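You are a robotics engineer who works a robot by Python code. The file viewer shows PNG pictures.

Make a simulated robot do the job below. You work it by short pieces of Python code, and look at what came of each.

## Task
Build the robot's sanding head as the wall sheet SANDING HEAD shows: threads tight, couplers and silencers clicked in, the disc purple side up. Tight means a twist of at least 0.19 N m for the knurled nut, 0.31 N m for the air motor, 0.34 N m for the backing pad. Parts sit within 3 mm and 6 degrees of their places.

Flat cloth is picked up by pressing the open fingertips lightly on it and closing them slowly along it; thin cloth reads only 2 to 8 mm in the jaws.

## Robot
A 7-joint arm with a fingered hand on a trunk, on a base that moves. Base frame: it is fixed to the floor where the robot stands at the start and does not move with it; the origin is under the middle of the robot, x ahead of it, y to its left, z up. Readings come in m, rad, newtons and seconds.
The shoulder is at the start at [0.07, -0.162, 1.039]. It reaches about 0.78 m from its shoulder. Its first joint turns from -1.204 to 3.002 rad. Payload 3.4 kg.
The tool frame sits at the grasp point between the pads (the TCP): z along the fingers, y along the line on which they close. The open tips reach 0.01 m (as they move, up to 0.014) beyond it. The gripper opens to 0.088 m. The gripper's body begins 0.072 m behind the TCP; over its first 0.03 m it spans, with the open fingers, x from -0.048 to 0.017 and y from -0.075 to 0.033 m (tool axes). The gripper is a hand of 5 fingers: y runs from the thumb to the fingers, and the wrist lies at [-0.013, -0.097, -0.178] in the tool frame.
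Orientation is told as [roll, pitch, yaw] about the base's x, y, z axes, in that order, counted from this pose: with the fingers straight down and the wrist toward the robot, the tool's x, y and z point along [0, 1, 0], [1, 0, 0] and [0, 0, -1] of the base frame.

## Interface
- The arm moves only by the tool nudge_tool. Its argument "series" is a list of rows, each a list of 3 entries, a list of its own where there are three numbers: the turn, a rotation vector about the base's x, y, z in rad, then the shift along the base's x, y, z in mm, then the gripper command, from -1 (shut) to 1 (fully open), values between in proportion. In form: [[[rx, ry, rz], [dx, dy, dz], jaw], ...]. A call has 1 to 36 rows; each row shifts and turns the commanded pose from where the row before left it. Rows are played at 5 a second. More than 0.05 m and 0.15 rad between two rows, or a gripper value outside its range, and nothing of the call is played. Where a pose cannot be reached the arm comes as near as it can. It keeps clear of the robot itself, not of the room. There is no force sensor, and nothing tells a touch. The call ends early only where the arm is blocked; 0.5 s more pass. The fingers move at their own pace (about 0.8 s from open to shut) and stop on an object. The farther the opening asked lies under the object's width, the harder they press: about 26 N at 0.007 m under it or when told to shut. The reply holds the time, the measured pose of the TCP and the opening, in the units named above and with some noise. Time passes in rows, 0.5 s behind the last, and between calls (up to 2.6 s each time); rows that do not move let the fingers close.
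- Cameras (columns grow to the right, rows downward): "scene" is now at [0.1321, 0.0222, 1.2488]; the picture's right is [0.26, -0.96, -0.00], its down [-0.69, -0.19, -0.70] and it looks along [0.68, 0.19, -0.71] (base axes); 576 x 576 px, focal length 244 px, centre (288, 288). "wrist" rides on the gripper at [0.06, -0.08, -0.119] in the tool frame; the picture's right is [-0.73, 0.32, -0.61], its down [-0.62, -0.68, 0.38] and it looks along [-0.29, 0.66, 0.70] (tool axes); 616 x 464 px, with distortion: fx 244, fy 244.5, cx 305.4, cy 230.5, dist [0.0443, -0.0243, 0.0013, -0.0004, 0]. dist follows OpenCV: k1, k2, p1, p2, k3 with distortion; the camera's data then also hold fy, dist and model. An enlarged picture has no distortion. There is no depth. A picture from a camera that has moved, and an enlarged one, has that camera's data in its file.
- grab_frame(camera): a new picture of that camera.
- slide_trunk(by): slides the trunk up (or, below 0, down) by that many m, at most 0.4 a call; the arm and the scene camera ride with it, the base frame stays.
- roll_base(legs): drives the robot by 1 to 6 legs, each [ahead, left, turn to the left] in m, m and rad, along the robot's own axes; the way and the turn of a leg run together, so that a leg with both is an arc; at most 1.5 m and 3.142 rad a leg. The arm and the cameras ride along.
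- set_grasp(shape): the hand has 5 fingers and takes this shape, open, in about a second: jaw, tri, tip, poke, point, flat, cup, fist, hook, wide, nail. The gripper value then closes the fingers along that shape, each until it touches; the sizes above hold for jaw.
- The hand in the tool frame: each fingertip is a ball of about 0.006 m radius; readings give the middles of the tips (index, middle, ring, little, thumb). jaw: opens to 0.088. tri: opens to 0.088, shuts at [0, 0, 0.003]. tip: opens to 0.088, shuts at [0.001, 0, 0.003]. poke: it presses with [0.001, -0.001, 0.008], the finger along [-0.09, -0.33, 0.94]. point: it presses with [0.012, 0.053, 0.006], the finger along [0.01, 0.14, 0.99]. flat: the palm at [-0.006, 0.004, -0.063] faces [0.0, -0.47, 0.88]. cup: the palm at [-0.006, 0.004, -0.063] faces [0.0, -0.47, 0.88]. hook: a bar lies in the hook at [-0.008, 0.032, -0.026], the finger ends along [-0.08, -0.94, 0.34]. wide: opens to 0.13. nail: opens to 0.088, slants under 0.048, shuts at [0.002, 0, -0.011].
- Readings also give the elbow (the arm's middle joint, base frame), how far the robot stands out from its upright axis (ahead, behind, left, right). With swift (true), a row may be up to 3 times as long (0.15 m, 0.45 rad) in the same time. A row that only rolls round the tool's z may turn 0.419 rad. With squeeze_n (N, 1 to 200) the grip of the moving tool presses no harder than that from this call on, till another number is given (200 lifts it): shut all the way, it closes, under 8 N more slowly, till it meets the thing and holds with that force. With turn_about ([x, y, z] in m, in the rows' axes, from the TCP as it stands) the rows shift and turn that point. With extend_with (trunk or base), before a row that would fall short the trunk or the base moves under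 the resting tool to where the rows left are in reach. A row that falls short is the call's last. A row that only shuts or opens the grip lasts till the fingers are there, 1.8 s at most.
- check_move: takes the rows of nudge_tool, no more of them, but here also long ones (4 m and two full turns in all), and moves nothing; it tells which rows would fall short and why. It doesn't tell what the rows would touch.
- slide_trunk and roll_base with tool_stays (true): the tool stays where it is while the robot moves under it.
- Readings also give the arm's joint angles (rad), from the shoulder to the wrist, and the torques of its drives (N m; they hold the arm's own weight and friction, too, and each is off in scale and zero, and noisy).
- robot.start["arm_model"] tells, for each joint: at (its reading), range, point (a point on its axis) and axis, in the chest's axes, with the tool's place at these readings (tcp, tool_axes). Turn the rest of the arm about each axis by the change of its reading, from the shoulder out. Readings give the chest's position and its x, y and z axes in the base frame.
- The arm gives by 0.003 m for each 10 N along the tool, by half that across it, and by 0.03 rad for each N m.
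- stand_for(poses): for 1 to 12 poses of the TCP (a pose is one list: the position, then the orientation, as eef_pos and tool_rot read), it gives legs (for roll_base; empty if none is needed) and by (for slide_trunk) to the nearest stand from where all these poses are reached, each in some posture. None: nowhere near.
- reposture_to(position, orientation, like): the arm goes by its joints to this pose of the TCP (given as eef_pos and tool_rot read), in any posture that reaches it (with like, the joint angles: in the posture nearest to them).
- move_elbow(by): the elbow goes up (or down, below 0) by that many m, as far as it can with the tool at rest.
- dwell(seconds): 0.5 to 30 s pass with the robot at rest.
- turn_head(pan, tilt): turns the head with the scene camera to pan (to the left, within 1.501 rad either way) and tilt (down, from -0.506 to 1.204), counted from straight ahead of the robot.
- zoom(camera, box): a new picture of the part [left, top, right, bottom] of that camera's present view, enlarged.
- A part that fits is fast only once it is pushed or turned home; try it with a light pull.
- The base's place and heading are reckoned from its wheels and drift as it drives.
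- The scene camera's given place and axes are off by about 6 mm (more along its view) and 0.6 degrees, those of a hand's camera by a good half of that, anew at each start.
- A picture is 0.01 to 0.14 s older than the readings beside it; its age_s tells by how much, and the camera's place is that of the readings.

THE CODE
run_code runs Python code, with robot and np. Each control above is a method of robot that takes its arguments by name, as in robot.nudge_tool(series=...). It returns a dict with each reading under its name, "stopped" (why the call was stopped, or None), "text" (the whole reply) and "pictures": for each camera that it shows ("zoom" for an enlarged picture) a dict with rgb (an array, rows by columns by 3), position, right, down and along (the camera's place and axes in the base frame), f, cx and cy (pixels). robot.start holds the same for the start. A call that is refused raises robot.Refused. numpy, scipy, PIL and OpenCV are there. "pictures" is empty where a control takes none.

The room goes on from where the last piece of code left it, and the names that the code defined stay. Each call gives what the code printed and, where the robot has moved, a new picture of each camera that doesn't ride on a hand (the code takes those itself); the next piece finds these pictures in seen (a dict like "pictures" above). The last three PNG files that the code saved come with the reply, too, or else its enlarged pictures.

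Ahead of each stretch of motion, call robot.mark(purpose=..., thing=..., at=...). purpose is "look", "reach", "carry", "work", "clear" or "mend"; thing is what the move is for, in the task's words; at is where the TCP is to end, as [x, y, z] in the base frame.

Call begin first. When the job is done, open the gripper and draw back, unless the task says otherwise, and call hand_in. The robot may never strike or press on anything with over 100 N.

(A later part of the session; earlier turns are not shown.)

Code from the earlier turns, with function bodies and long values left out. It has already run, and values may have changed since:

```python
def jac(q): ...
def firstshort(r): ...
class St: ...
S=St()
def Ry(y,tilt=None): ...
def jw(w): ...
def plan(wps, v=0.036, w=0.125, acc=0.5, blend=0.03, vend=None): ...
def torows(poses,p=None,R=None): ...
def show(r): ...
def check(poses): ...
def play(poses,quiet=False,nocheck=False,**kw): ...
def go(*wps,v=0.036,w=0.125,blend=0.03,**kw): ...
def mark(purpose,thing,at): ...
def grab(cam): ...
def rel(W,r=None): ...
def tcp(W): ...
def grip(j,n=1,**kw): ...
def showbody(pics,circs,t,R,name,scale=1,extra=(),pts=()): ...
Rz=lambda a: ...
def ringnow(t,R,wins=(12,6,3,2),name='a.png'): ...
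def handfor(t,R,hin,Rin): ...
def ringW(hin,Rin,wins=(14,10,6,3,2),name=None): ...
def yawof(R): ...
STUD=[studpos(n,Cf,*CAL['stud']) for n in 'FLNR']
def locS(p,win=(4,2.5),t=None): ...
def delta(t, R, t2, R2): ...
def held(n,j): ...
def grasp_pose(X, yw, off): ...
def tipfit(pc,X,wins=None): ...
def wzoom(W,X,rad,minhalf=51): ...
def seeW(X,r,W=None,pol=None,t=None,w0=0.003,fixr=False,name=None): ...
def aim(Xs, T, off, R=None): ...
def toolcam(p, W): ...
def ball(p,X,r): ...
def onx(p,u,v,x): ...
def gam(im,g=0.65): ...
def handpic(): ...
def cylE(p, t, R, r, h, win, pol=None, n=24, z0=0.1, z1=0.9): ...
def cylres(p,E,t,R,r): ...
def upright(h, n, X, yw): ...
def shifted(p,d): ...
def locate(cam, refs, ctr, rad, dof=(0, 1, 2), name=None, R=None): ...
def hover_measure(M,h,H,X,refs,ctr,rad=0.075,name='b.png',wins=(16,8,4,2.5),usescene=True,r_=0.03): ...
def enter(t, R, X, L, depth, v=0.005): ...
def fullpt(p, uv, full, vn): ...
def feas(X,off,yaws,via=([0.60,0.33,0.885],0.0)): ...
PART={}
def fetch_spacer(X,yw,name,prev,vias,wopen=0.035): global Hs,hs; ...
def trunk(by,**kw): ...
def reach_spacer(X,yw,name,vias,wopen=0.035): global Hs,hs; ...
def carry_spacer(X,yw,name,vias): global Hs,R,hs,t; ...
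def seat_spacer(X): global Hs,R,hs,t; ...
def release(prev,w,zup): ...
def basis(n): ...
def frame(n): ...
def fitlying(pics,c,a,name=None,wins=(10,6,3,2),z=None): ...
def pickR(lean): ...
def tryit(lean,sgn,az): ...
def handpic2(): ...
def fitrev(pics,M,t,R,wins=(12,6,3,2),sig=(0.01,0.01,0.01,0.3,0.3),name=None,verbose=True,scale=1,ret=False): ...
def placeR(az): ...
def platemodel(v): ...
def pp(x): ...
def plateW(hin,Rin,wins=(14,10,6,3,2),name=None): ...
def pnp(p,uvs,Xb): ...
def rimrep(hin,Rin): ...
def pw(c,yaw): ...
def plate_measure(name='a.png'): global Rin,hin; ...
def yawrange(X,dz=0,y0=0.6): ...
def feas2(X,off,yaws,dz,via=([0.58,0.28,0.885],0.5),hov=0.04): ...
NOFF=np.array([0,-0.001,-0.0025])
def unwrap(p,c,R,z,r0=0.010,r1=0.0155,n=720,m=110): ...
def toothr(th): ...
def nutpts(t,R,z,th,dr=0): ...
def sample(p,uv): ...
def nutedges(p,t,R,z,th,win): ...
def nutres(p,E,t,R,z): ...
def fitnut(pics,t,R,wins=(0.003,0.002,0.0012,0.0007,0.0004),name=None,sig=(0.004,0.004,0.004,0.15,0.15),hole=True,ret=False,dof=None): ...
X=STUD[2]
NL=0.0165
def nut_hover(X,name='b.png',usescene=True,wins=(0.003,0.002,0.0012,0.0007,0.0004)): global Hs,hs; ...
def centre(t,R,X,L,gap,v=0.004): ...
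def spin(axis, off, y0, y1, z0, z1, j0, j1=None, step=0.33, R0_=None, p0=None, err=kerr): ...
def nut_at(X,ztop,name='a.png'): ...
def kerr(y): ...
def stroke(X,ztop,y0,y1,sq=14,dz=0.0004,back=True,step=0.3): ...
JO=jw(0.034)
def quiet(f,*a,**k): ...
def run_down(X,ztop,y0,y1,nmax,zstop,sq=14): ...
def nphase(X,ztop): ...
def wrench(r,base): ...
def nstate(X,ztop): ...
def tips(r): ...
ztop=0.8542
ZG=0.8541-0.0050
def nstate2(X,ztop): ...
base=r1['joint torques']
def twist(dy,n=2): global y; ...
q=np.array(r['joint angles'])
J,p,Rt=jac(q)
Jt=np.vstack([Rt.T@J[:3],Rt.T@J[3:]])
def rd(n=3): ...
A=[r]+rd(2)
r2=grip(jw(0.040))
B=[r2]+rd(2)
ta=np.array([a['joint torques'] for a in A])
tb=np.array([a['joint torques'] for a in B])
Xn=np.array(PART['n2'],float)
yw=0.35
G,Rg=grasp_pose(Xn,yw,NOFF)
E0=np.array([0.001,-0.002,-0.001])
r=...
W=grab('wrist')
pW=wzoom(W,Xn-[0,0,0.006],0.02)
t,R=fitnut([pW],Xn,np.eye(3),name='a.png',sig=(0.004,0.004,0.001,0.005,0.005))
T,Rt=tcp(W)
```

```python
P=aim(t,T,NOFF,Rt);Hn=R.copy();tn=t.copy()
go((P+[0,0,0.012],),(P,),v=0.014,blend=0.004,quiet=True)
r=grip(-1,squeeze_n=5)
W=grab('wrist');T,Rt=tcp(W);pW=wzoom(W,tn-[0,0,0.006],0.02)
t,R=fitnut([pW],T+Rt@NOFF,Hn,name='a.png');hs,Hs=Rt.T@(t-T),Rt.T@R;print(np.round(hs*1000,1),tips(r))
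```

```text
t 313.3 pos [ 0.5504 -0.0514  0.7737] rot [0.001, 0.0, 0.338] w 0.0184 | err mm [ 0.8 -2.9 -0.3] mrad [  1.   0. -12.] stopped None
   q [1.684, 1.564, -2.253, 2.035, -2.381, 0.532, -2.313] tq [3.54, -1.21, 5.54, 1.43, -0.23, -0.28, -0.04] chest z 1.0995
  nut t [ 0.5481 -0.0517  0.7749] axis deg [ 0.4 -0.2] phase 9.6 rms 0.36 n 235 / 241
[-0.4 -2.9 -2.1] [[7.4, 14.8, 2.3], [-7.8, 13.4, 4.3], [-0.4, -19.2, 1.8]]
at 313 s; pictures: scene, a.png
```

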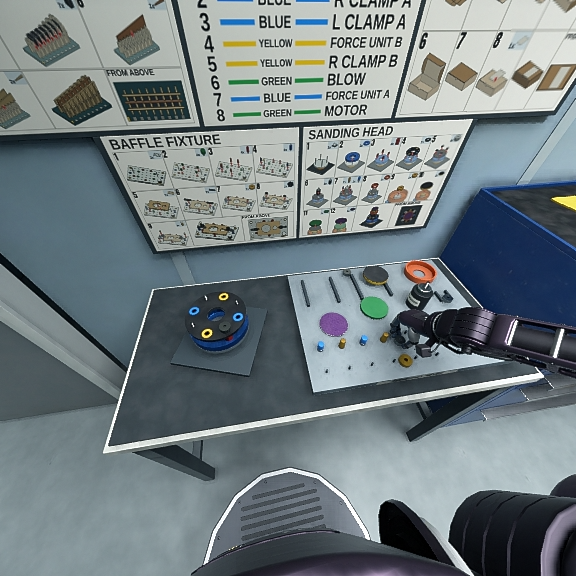

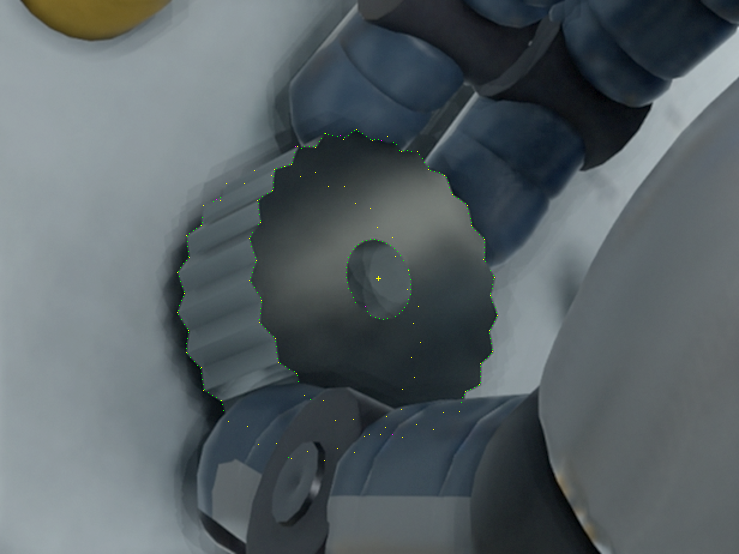

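```python
X=np.array(STUD[0],float);y=1.2
Ph,Rh=upright(hs,Hs[:,2],X+[0,0,NL+0.007],y);Ph=Ph-kerr(y)
mark('carry','knurled nut',Ph-[0,0,0.017])
p0=S.p.copy()
rows=plan([(p0+[0,0,0.012],)],v=0.008)
sv=(S.p,S.R,S.j);S.p=rows[-1][0]
rows+=plan([(p0+[0,0.01,0.06],),([0.57,0.2,0.89],0.7),(Ph+[0,-0.02,0.016],Rh),(Ph,)],v=0.026)
S.p,S.R,S.j=sv
print(len(rows),check(rows))
r=play(rows)
t,R=nut_hover(X)
```

```text
28 None
t 320.0 pos [0.6082 0.4414 0.8725] rot [-0.002, -0.008, 1.191] w 0.0179 | err mm [ 2.  -0.8 -0.5] mrad [ 3. -1. -9.] stopped None
   q [1.616, 0.192, -1.822, 1.309, -1.606, 0.705, -2.916] tq [11.1, 0.53, 6.15, 0.1, -0.21, -0.49, 0.06] chest z 1.099
  cam shifts mm: wrist [ 0.4  0.4 -0.6] scene [-0.3  0.2 -0. ]  true-cmd [ 0.8 -1.7 -0.7]
  nut t [0.6069 0.4387 0.8742] axis deg [ 3.2 -0.3] phase 13.4 rms 0.41 n 209 / 226
  bottom - tip mm [-0.85  2.91  6.08] top z 0.8742 in hand [-0.6 -1.7 -1.9] phase in hand 9.9
at 320 s; pictures: scene, b.png
```

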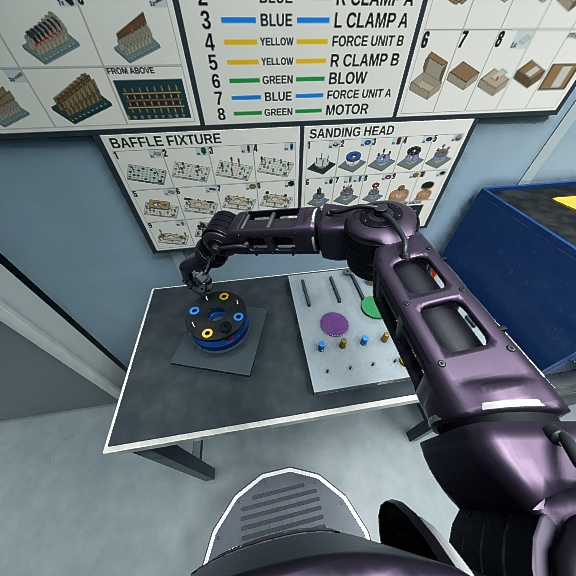

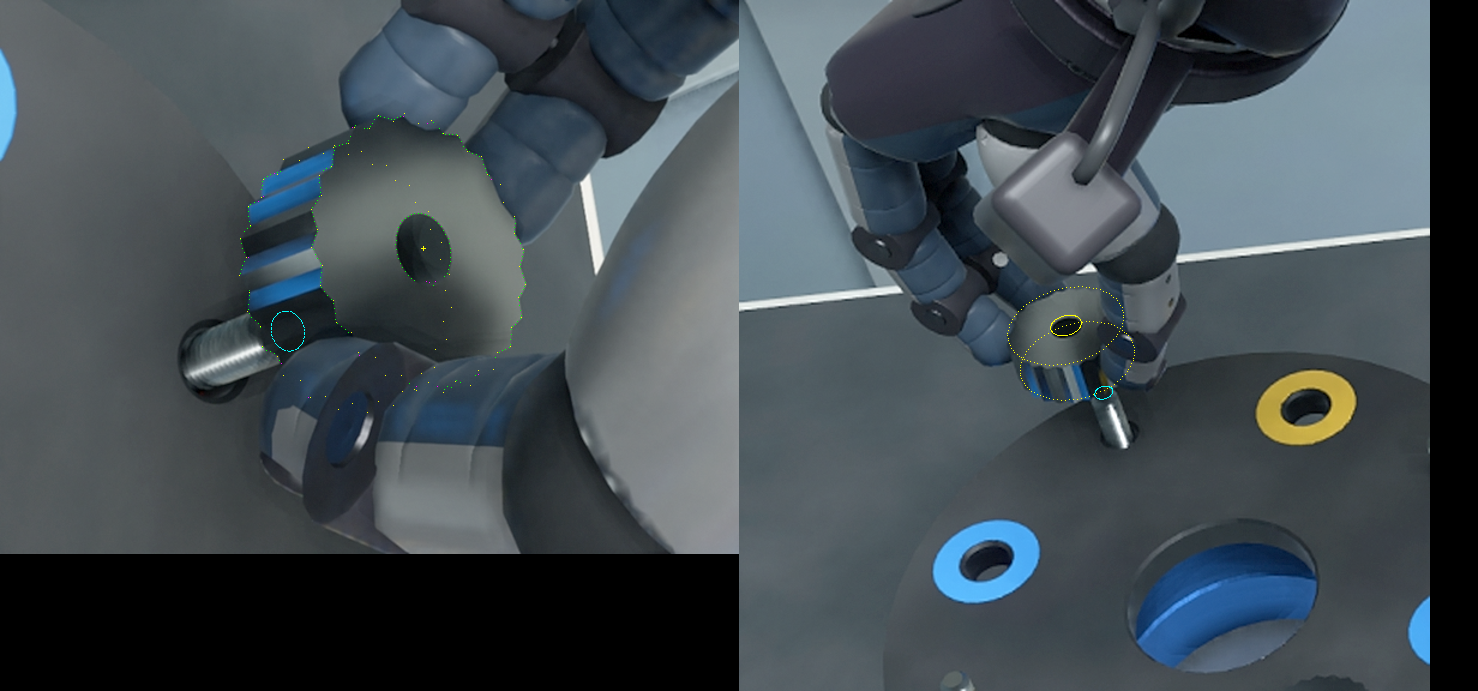

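```python
r=centre(t,R,X,NL,0.002)
t,R=nut_hover(X,wins=(0.002,0.0012,0.0007,0.0004))
```

```text
t 321.2 pos [0.6063 0.4376 0.8686] rot [-0.052, -0.02, 1.191] w 0.0179 | err mm [ 0.2 -1.8 -0.3] mrad [  2.   5. -10.] stopped None
   q [1.628, 0.201, -1.861, 1.363, -1.707, 0.675, -2.829] tq [10.52, -0.54, 6.6, -0.85, -0.19, -0.51, -0.03] chest z 1.099
  cam shifts mm: wrist [-1.1 -0.8  0.2] scene [-0.3  0.2 -0. ]  true-cmd [ 0.2 -2.8 -0.5]
  nut t [0.6062 0.4348 0.8703] axis deg [ 0.1 -0.1] phase 13.2 rms 0.41 n 210 / 226
  bottom - tip mm [-0.63 -1.13  2.16] top z 0.8703 in hand [-0.6 -1.7 -1.9] phase in hand 9.9
at 321 s; pictures: scene, b.png
```

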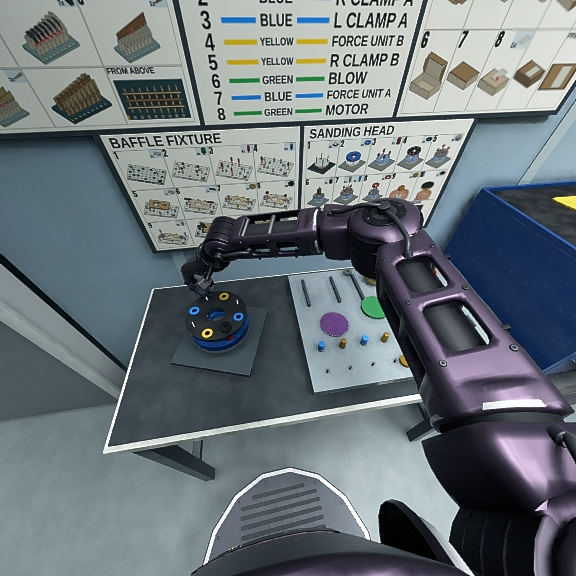

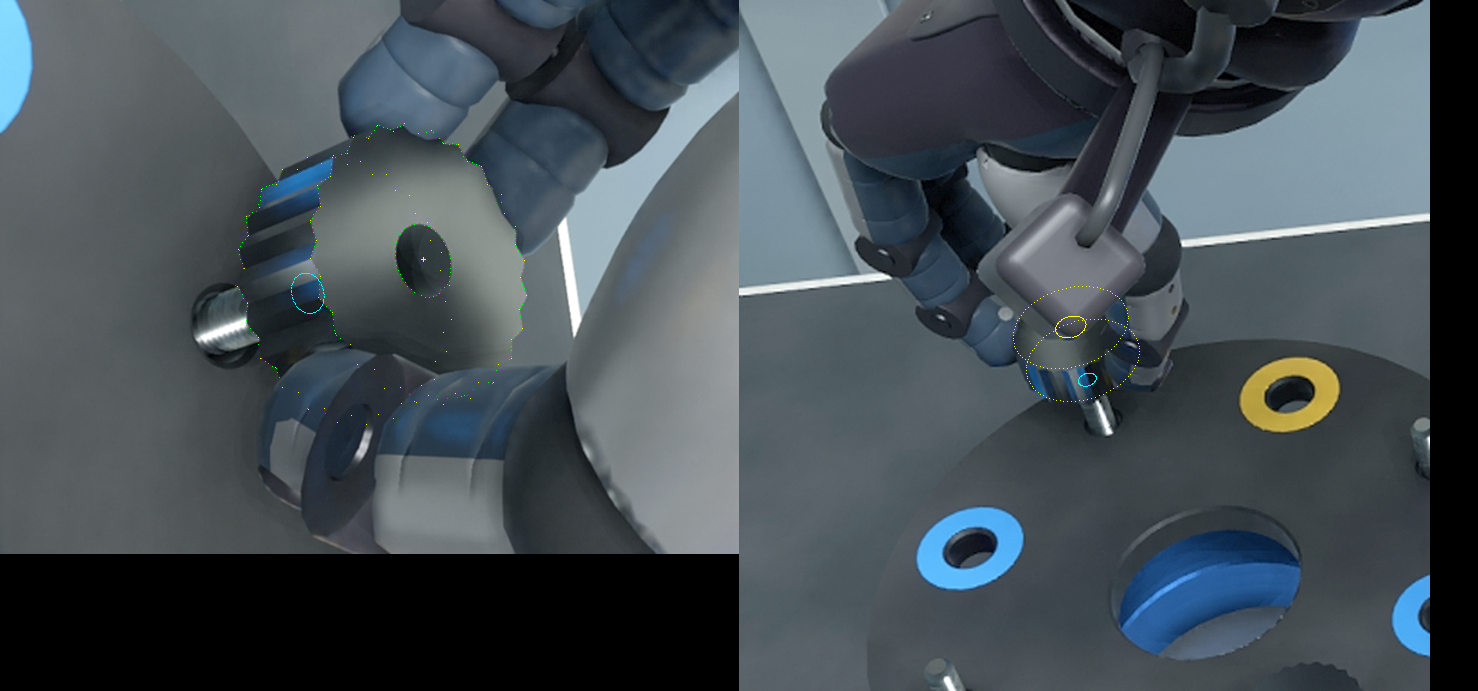

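```python
r=enter(t,R,X,NL,0.003,v=0.003)
t,R=nut_hover(X,wins=(0.002,0.0012,0.0007,0.0004))
```

```text
t 322.7 pos [0.6076 0.4384 0.8631] rot [-0.052, -0.02, 1.193] w 0.0169 | err mm [ 0.8 -2.1 -0.7] mrad [ 3.  6. -8.] stopped None
   q [1.618, 0.194, -1.862, 1.347, -1.709, 0.668, -2.838] tq [10.76, -0.18, 6.42, -0.8, -0.31, -0.41, -0.03] chest z 1.099
  cam shifts mm: wrist [ 1.4 -0.1  0.3] scene [-0.3  0.2 -0. ]  true-cmd [ 0.7 -2.2 -0.9]
  nut t [0.607  0.4359 0.8647] axis deg [0.5 0.6] phase 12.8 rms 0.38 n 207 / 227
  bottom - tip mm [ 0.06 -0.14 -3.46] top z 0.8647 in hand [-0.5 -2.3 -1.8] phase in hand 10.2
at 323 s; pictures: scene, b.png
```

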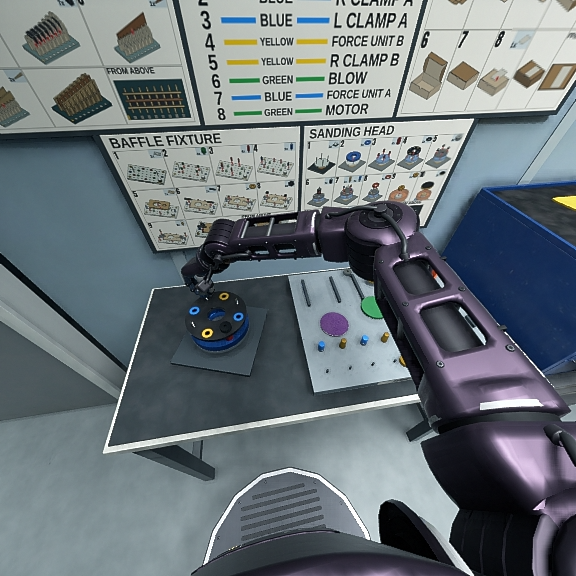

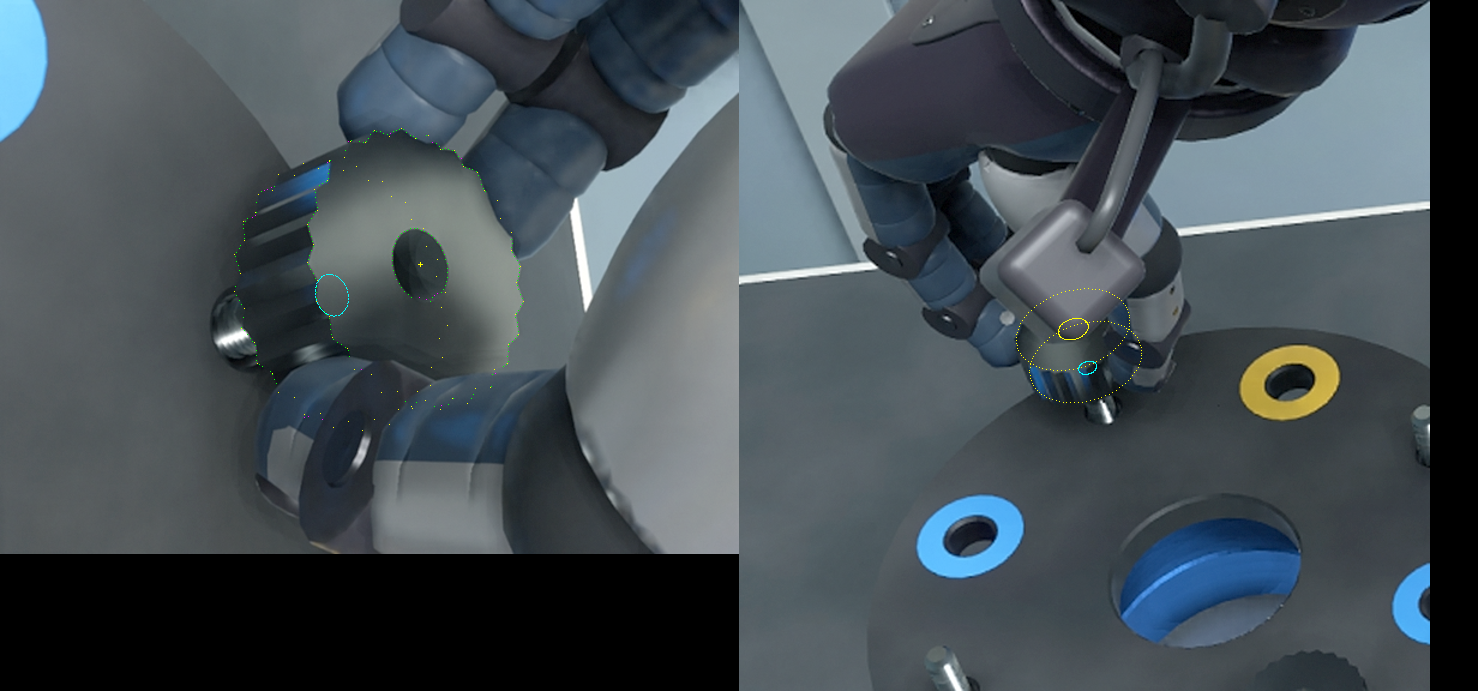

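```python
r=go((S.p-[0,0,t[2]-0.8584+0.001],),v=0.004)
t,R=nut_hover(X,wins=(0.002,0.0012,0.0007,0.0004))
off=np.array([-0.0005,-0.0016])
KE=[np.array([0.6,-1.5,0])*1e-3,np.array([0.7,-2.3,0])*1e-3];YR=[-0.6,1.2]
def kerr(y): return KE[0]+np.clip((y-YR[0])/(YR[1]-YR[0]),0,1)*(KE[1]-KE[0])
def rng(X,z,y0):
    out=[]
    for s in(-1,1):
        poses=[(np.r_[X[:2],z],Ry(y0),-1)]+[(np.r_[X[:2],z],Ry(y0+s*0.075*(i+1)),-1) for i in range(35)]
        q=robot.check_move(series=torows(poses));k=firstshort(q);out.append((None if k is None else round(y0+s*0.075*(k-2),2),'' if k is None else q['would fall short'][:160]))
    return out
print(rng(X,0.854,1.2))
```

```text
t 323.8 pos [0.6078 0.4392 0.8568] rot [-0.053, -0.021, 1.191] w 0.0169 | err mm [ 1.  -1.3  0.3] mrad [  3.   5. -10.] stopped None
   q [1.606, 0.192, -1.868, 1.346, -1.723, 0.658, -2.833] tq [10.38, 1.39, 5.56, -0.81, -0.4, -0.33, -0.03] chest z 1.099
  cam shifts mm: wrist [-1.   0.7  1.3] scene [-0.4  0.1 -0. ]  true-cmd [ 0.2 -2.3  0.2]
  nut t [0.606  0.4357 0.8584] axis deg [0. 0.] phase 12.8 rms 0.4 n 205 / 225
  bottom - tip mm [-0.77 -0.25 -9.72] top z 0.8584 in hand [-0.1 -2.6 -1.8] phase in hand 10.4
[(-0.75, 'row 28, 29, 30, 31, 32, 33, 34, 35 (row 28: joint 2, 6 at its end (1 is at the shoulder); short by 0.001 m and 0.052 rad; no clear posture reaches the last pose'), (1.27, 'row 3, 4, 5, 6, 7, 8, 9, 10, 11, 12, 13, 14, 15, 16, 17, 18, 19, 20, 21, 22, 23, 24, 25, 26, 27, 28, 29, 30, 31, 32, 33, 34, 35, 36 (row 3: joint 7 at its end (')]
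at 324 s; pictures: scene, b.png
```

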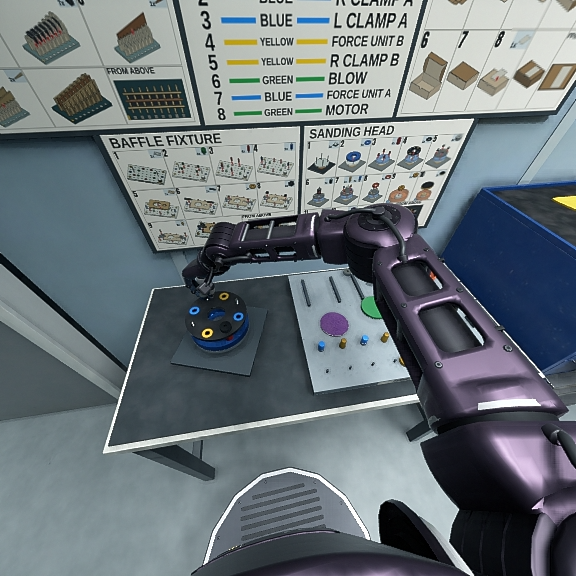

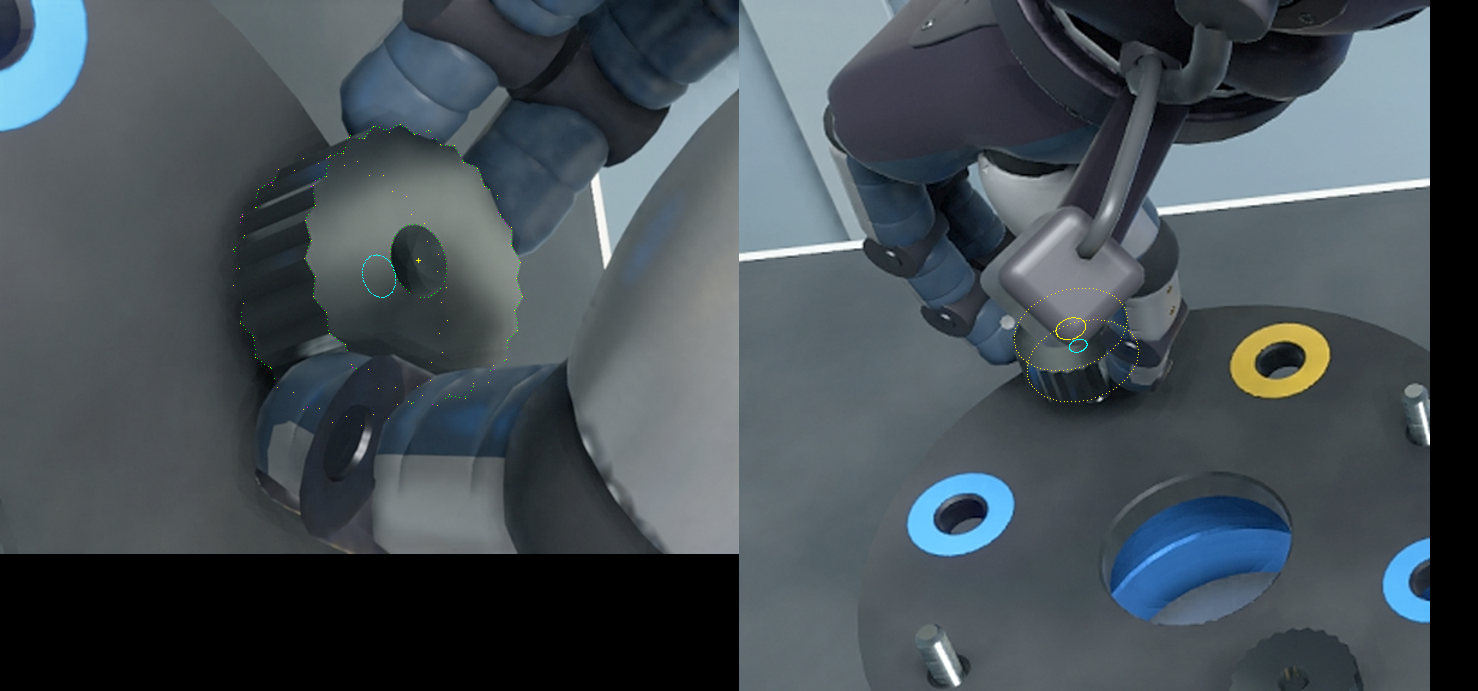

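```python
mark('work','knurled nut',[X[0],X[1],0.852])
ztop=0.8584;Y0,Y1=1.22,-0.66;YR=[Y1,Y0]
X0=X.copy();X=X0+np.array([-0.0004,-0.0002,0])
def first_stroke(X,ztop,y,y1,y0,sq=10):
    z=ztop-0.0028
    y_=y-0.1;rows=[(np.r_[X[:2],z]-Ry(y_)@np.r_[off,0]-kerr(y_),Ry(y_),-1)]+spin(X,off,y_,y1,z,z-0.0003,-1,step=0.3,err=kerr)
    r=play(rows,squeeze_n=sq)
    t,R,T=nut_at(X,ztop,name='b.png')
    play([(S.p,S.R,JO)]+spin(X,off,y1,y0,z-0.0003,z-0.0003,JO,step=0.36,err=kerr),quiet=True)
    return nut_at(X,ztop)
t,R,T=first_stroke(X,ztop,1.2,Y1,Y0)
```

```text
t 325.9 pos [0.6076 0.4356 0.8567] rot [0.002, -0.004, -0.672] w 0.0159 | err mm [ 0.3 -1.   1.4] mrad [ -1.  -4. -12.] stopped None
   q [1.735, -0.394, -2.309, 0.833, -1.478, 1.412, -1.04] tq [10.03, 2.69, 1.01, -3.81, -0.66, 0.35, 0.02] chest z 1.1018
  nut t [0.6064 0.437  0.8582] axis deg [-0.1  0.1] phase 1.5 rms 0.34 n 206 / 219
  top z 0.85815 xy off [-0.02  1.29] in hand [-0.1 -3.1 -2.6] true-cmd [ 1.5 -1.5  0.3]
  nut t [0.6061 0.4358 0.8581] axis deg [ 0.1 -0.1] phase 14.3 rms 0.4 n 265 / 277
  top z 0.8581 xy off [-0.26  0.06] in hand [-0.4 -1.3 -3.4] true-cmd [ 0.4 -2.5 -0.6]
at 329 s; pictures: scene, b.png, a.png
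```

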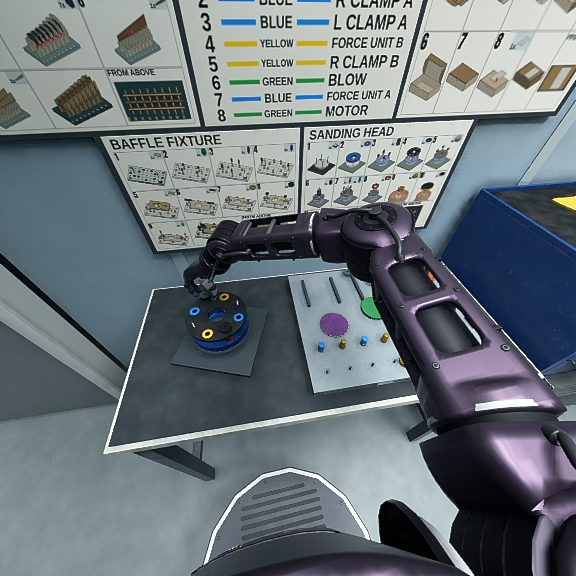

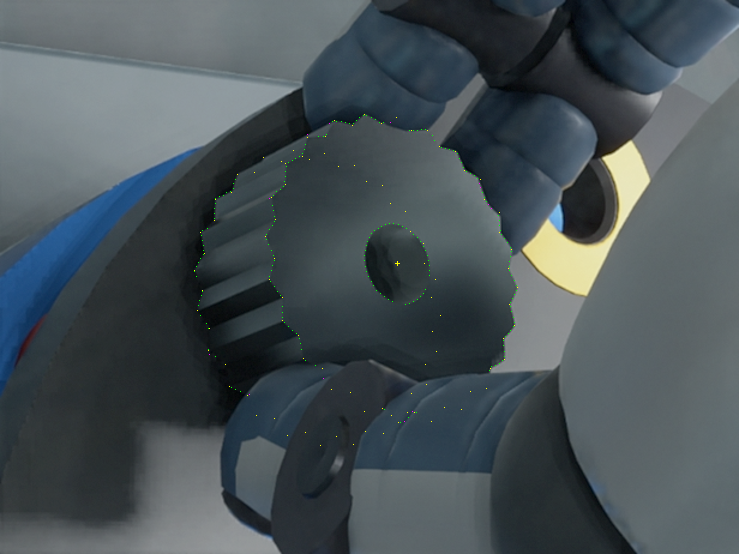

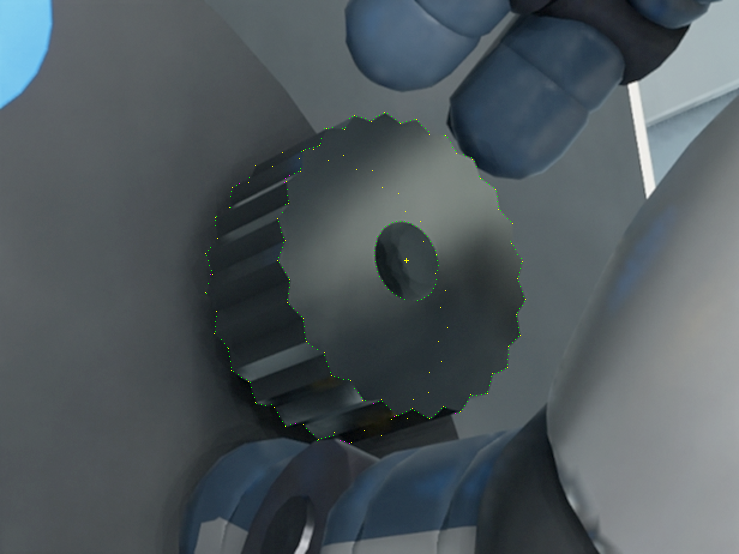

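```python
KE[0]=np.array([1.0,-1.2,0])*1e-3;KE[1]=np.array([0.5,-2.4,0])*1e-3
def stroke(X,ztop,y0,y1,sq=14,dz=0.0003,back=True,step=0.3):
    z=ztop-0.003
    rows=[(S.p,S.R,-1)]+spin(X,off,y0,y1,z,z-dz,-1,step=step,err=kerr)
    r=play(rows,squeeze_n=sq)
    if back:play([(S.p,S.R,JO)]+spin(X,off,y1,y0,z-dz,z-dz,JO,step=0.36,err=kerr),quiet=True)
    return r
def run_down(X,ztop,y0,y1,nmax,zstop,sq=12):
    per=abs(y1-y0)/2/np.pi*0.001;est=ztop
    for k in range(nmax):
        r=quiet(stroke,X,est,y0,y1,sq=sq);t,R,T=quiet(nut_at,X,est-per)
        pred=est-per;est=0.5*(pred+t[2])
        print('stroke',k,'top z',round(t[2],5),'est',round(est,5),'phase',round(np.degrees(yawof(R))%15,1),'xy',np.round((t-X)[:2]*1000,1),'tq',r['joint torques'][4:],'w',r['width'],'tips x',[round(a[0]) for a in tips(r)])
        if t[2]-pred>0.00035 or est<zstop:break
    return est
ztop=run_down(X,t[2],Y0,Y1,14,0.8547)
```

```text
stroke 0 top z 0.85792 est 0.85786 phase 14.9 xy [-0.3  0. ] tq [-0.99, 1.03, 0.05] w 0.0164 tips x [8, -8, 0]
stroke 1 top z 0.8576 est 0.85758 phase 4.4 xy [-0.2 -0. ] tq [-0.98, 0.3, 0.12] w 0.0185 tips x [7, -8, -1]
stroke 2 top z 0.8573 est 0.85729 phase 4.3 xy [-0.6  0.5] tq [-0.97, 0.42, 0.08] w 0.0178 tips x [8, -8, -1]
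stroke 3 top z 0.85694 est 0.85697 phase 1.5 xy [-0.2  0. ] tq [-1.24, 0.67, 0.08] w 0.0182 tips x [7, -8, 0]
stroke 4 top z 0.85665 est 0.85666 phase 14.3 xy [-0.2 -0. ] tq [-1.15, 0.68, 0.2] w 0.0186 tips x [7, -7, 0]
stroke 5 top z 0.85643 est 0.85639 phase 14.6 xy [-0.3  0. ] tq [-0.95, 0.36, 0.06] w 0.0164 tips x [8, -7, -1]
stroke 6 top z 0.85607 est 0.85608 phase 10.6 xy [-0.2 -0.1] tq [-0.88, 0.65, -0.01] w 0.017 tips x [7, -8, -1]
stroke 7 top z 0.85583 est 0.85581 phase 8.4 xy [-0.3  0. ] tq [-0.77, 0.87, 0.01] w 0.0158 tips x [8, -9, 0]
stroke 8 top z 0.85556 est 0.85554 phase 7.9 xy [-0.3  0. ] tq [-1.01, 0.86, 0.02] w 0.0167 tips x [7, -8, 0]
stroke 9 top z 0.85528 est 0.85526 phase 8.4 xy [-0.3 -0. ] tq [-0.97, 0.95, 0.14] w 0.0175 tips x [7, -8, -1]
stroke 10 top z 0.85495 est 0.85496 phase 10.1 xy [-0.3  0. ] tq [-1.03, 0.79, 0.08] w 0.0176 tips x [7, -7, -2]
stroke 11 top z 0.85458 est 0.85462 phase 13.9 xy [-0.2  0.1] tq [-0.97, 0.4, 0.12] w 0.0203 tips x [7, -7, -1]
at 398 s; pictures: scene, a.png
```

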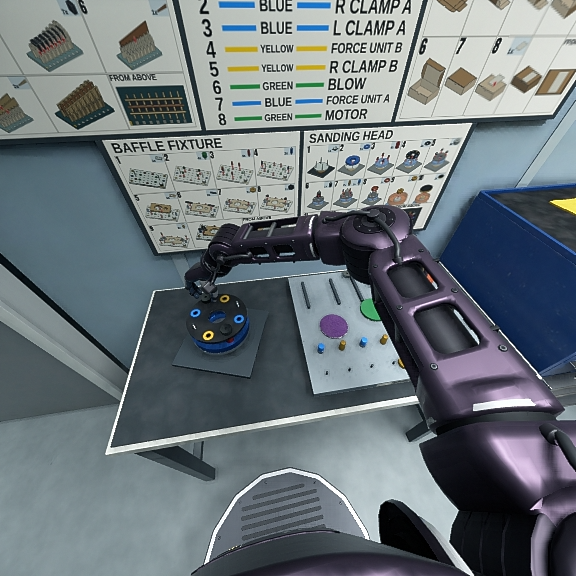

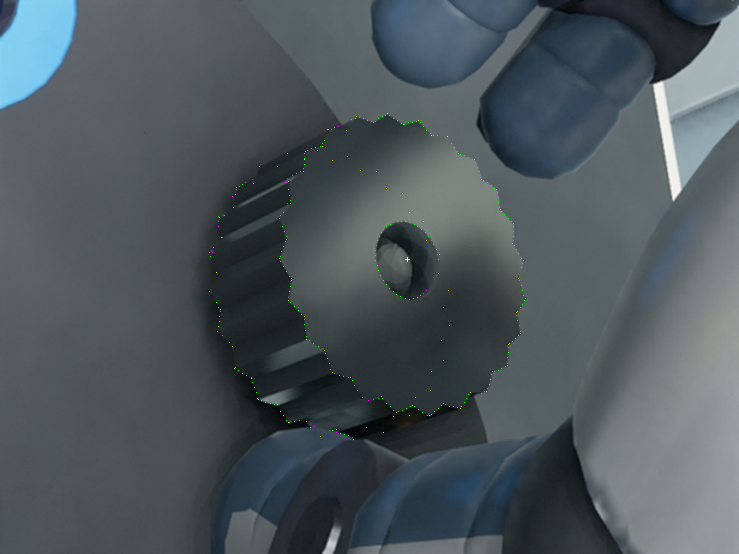

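```python
def last_run(X,ztop,y0,y1,yb,sq=14):
    z=ztop-0.003
    r=play([(S.p,S.R,-1)]+spin(X,off,y0,y1,z,z-0.0003,-1,step=0.3,err=kerr),squeeze_n=sq);print(tips(r))
    play([(S.p,S.R,JO)]+spin(X,off,y1,yb,z-0.0003,ZG,JO,step=0.33,err=kerr),quiet=True)
    return nut_at(X,ztop-0.0003)
ZG=0.8488
t,R,T=last_run(X,ztop,Y0,Y1,Y0);ztop=t[2];y=Y0;print(S.last['chest position'])
```

```text
t 401.2 pos [0.6075 0.4363 0.8554] rot [-0.001, 0.001, -0.67] w 0.0168 | err mm [ 0.6 -0.   4.1] mrad [ -0.   1. -10.] stopped None
   q [1.73, -0.396, -2.316, 0.829, -1.471, 1.407, -1.042] tq [10.93, 3.62, 0.52, -4.31, -0.97, 0.62, 0.11] chest z 1.1041
[[6.7, 12.7, 3.0], [-6.6, 13.0, 2.9], [-2.0, -17.3, 1.4]]
  nut t [0.606  0.4358 0.8546] axis deg [-0.2 -0.2] phase 1.6 rms 0.35 n 258 / 283
  top z 0.8546 xy off [-0.39  0.08] in hand [-0.5 -1.8 -1.9] true-cmd [ 0.2 -2.1  3.9]
[0.0821, 0.2021, 1.1024]
at 404 s; pictures: scene, a.png
```

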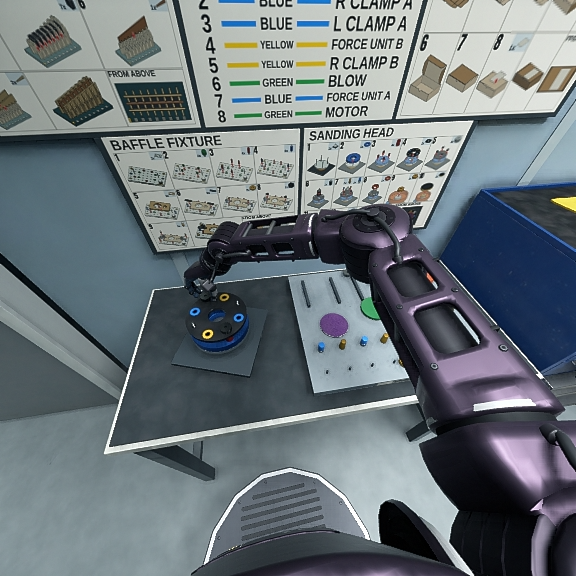

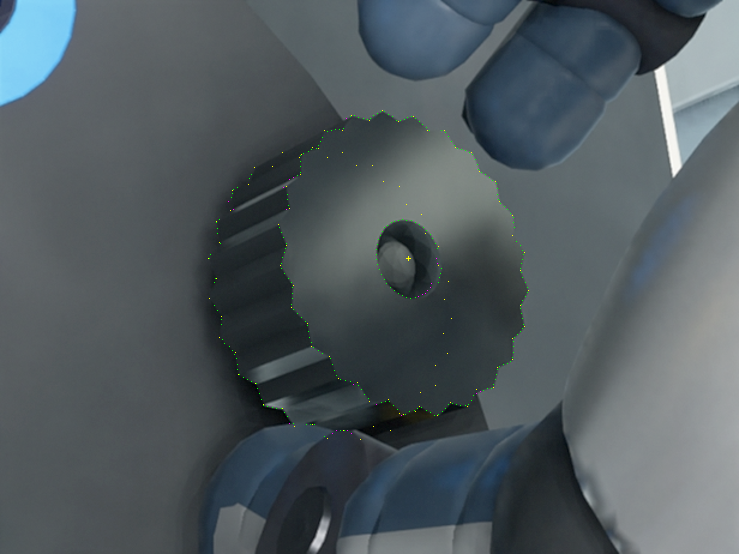

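```python
S.p=S.p+[0,0,0.0045]
off=np.array([-0.0008,-0.001])
def seg(dy,n=None,pre=[],**kw):
    global y
    n=n or max(2,int(np.ceil(abs(dy)/0.14)));z=pre[-1][0][2] if pre else S.p[2]
    rows=pre+[(np.r_[X[:2],z]-Ry(y+dy*(i+1)/n)@np.r_[off[:2],0]-kerr(y+dy*(i+1)/n),Ry(y+dy*(i+1)/n),-1) for i in range(n)]
    y+=dy;r=play(rows,quiet=True,**kw);report(r);return r
def report(r):
    t,R,T=quiet(nut_at,X,ztop);Rt=tcp(grab('wrist'))[1];ph=np.degrees(yawof(R))%15
    print('y',round(y,2),'top',round(t[2],5),'phase',round(ph,1),'in-hand phase',round((ph-np.degrees(r['tool_rot'][2]))%15,1),'h',np.round(Rt.T@(t-T)*1000,1),tips(r),r['joint torques'][4:],wrench(r,base))
P=np.r_[X[:2],0.8491]-Ry(y)@np.r_[off,0]-kerr(y)
r=play([(P,S.R,JO),(P,S.R,-1)],squeeze_n=20);base=r['joint torques'];report(r)
r=seg(-0.42)
```

```text
t 405.4 pos [0.6044 0.437  0.8473] rot [0.005, -0.004, 1.208] w 0.0206 | err mm [-1.1 -2.3 -1.8] mrad [  5.   3. -12.] stopped None
   q [1.6, 0.178, -1.913, 1.286, -1.557, 0.614, -2.957] tq [11.12, 0.95, 6.09, -1.16, -0.36, -0.67, -0.02] chest z 1.1023
y 1.22 top 0.85422 phase 1.4 in-hand phase 7.2 h [-1.3 -0.6 -7.3] [[6.7, 13.9, 2.9], [-7.8, 15.0, 3.7], [0.9, -15.7, 2.2]] [-0.36, -0.67, -0.02] (array([0., 0., 0.]), np.float64(0.0))
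y 0.8 top 0.85437 phase 4.5 in-hand phase 4.2 h [-2.5 -0.8 -7.1] [[6.8, 13.6, 3.0], [-7.3, 14.7, 3.4], [-2.0, -16.0, 2.8]] [-0.77, 0.23, -0.12] (array([-4.4,  0.3, -0.5]), np.float64(0.05))
at 407 s; pictures: scene, a.png
```

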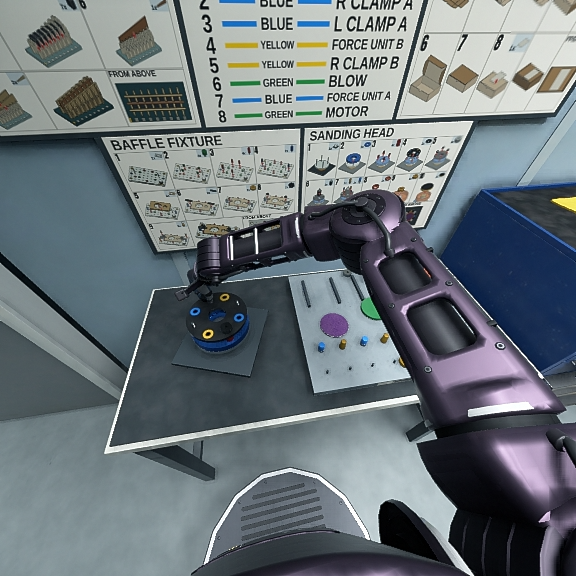

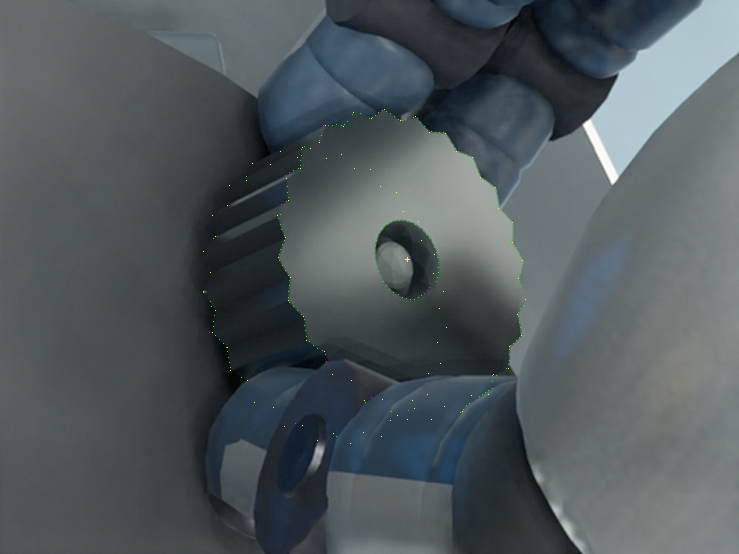

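```python
r=seg(-0.42)
r=seg(-0.3)
```

```text
y 0.38 top 0.85432 phase 12.9 in-hand phase 6.5 h [-2.3 -0.8 -6.9] [[6.8, 13.6, 3.0], [-7.3, 14.7, 3.4], [-2.0, -16.0, 2.8]] [-0.95, 0.86, 0.07] (array([-5.8,  4.4,  1.2]), np.float64(0.3))
y 0.08 top 0.8543 phase 1.5 in-hand phase 12.3 h [-1.8 -0.9 -6.8] [[7.7, 13.1, 2.8], [-7.9, 14.9, 1.4], [-2.0, -16.0, 2.8]] [-1.04, 0.74, 0.11] (array([-3.8,  4.3, -0.2]), np.float64(0.26))
at 409 s; pictures: scene, a.png
```

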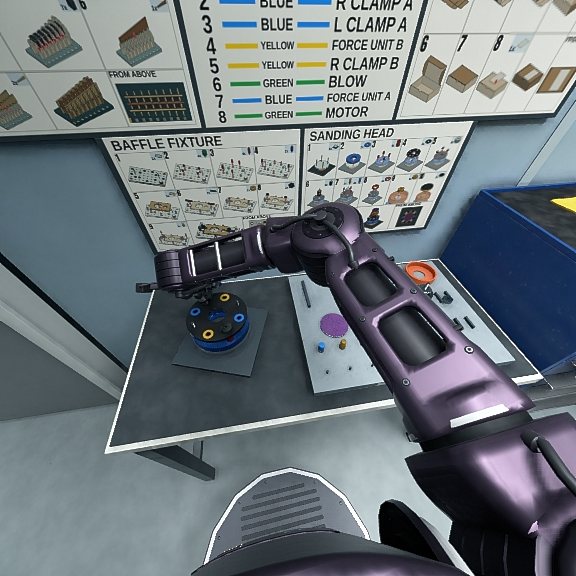

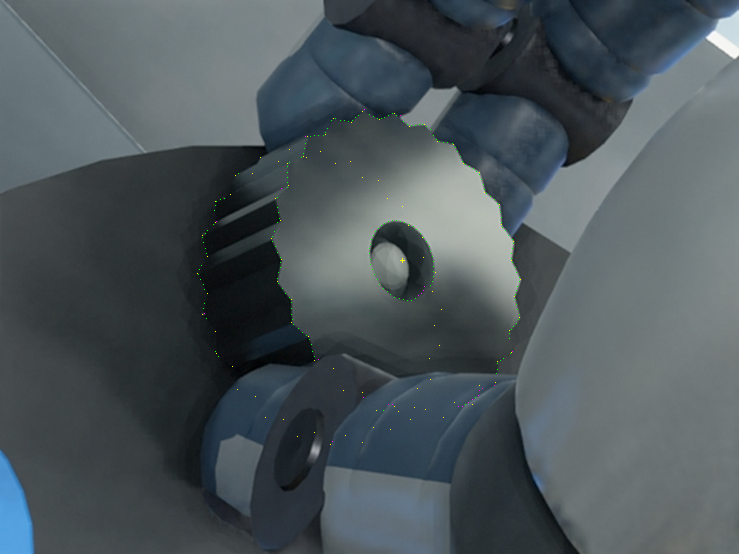

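```python
r=seg(-0.2)
r=seg(-0.2)
```

```text
y -0.12 top 0.85437 phase 7.7 in-hand phase 15.0 h [-1.6 -1.1 -6.8] [[6.6, 12.6, 3.2], [-7.9, 14.9, 1.4], [-1.1, -15.6, 1.4]] [-1.03, 1.06, 0.07] (array([-5.1,  3.7, -1.5]), np.float64(0.23))
y -0.32 top 0.8543 phase 13.9 in-hand phase 2.6 h [-1.7 -1.2 -6.9] [[6.6, 12.6, 3.2], [-7.9, 14.9, 1.4], [-1.6, -16.0, 1.0]] [-0.81, 1.31, 0.25] (array([-4.8,  5.8,  0.7]), np.float64(0.44))
at 411 s; pictures: scene, a.png
```

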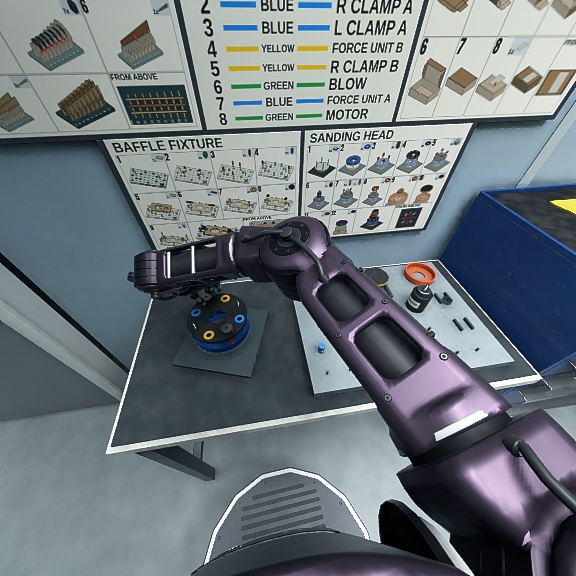

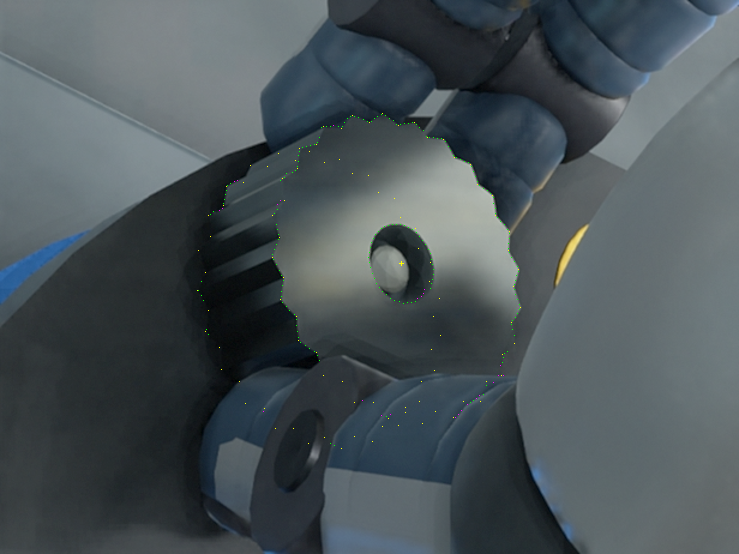

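```python
r=seg(-0.17)
r=seg(-0.17)
```

```text
y -0.49 top 0.85434 phase 6.9 in-hand phase 5.0 h [-1.9 -1.1 -6.7] [[6.6, 12.6, 3.2], [-7.9, 13.2, 3.1], [-1.2, -16.1, 2.1]] [-0.85, 1.72, 0.18] (array([-6.8,  8.6,  0.4]), np.float64(0.4))
y -0.66 top 0.85435 phase 5.5 in-hand phase 13.7 h [ 0.8 -1.4 -6.7] [[6.7, 14.3, 3.1], [-8.2, 13.0, 1.9], [-1.2, -16.1, 2.1]] [-0.99, 0.33, 0.32] (array([-0.7,  7.7,  2.4]), np.float64(0.39))
at 412 s; pictures: scene, a.png
```

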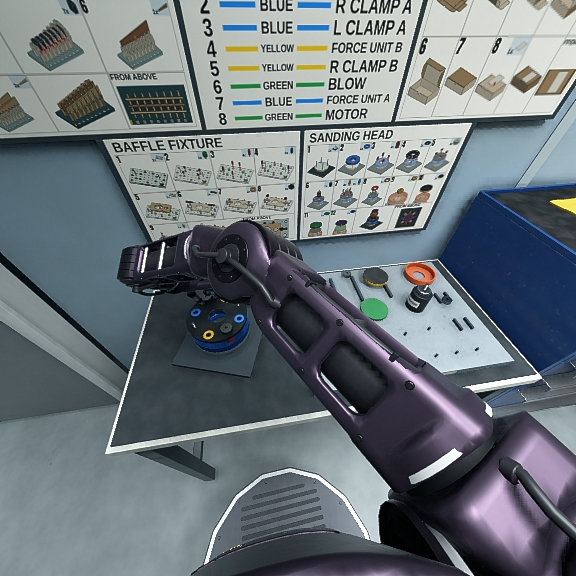

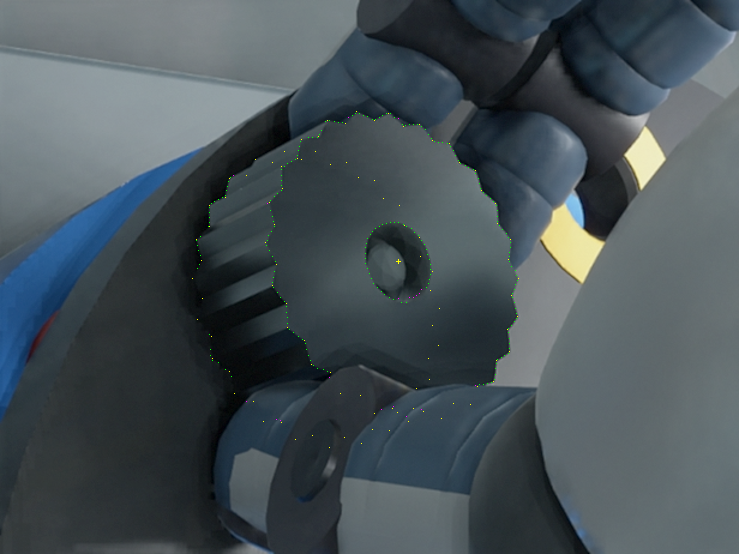

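```python
rA=r
r0=play([(S.p,S.R,JO)],quiet=True);print('same-pose wrench',wrench(rA,r0['joint torques']),rA['joint torques'],r0['joint torques'])
r0=play(spin(X,off,y,0.6,S.p[2],S.p[2],JO,step=0.36,err=kerr),quiet=True);y=0.6
r=grip(-1,squeeze_n=22);base=r0['joint torques'];report(r)
r=seg(-0.22);r=seg(-0.22)
```

```text
same-pose wrench (array([2.2, 4.3, 1.4]), np.float64(0.29)) [10.95, 3.88, 1.43, -4.32, -0.99, 0.33, 0.32] [10.28, 0.75, 2.54, -3.02, -0.46, 0.22, 0.0]
t 416.8 pos [0.6074 0.4344 0.8481] rot [-0.001, 0.001, 0.583] w 0.0189 | err mm [ 1.3 -4.5 -1. ] mrad [ -1.   0. -17.] stopped None
   q [1.662, 0.096, -1.991, 1.415, -2.082, 0.878, -1.859] tq [11.0, -0.4, 7.21, -0.64, -0.59, -0.44, 0.14] chest z 1.1037
y 0.6 top 0.85417 phase 6.1 in-hand phase 2.7 h [ 1.3 -0.6 -6.9] [[8.4, 14.5, 3.0], [-7.6, 13.1, 2.8], [-0.5, -15.6, 1.6]] [-0.59, -0.44, 0.14] (array([ 1.6,  2.2, -0.9]), np.float64(0.18))
y 0.38 top 0.85437 phase 5.5 in-hand phase 14.4 h [ 0.5 -0.9 -6.7] [[7.5, 13.8, 2.6], [-6.4, 13.7, 1.8], [-4.4, -15.2, 1.4]] [-0.84, -0.25, 0.29] (array([1.9, 4.1, 0.1]), np.float64(0.36))
y 0.16 top 0.85401 phase 5.1 in-hand phase 11.6 h [-0.9 -0.4 -6.4] [[7.5, 13.8, 2.6], [-8.2, 14.3, 2.6], [-2.4, -15.1, 1.6]] [-0.62, 0.84, 0.15] (array([-3.1,  2.9,  0.4]), np.float64(0.38))
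at 419 s; pictures: scene, a.png
```

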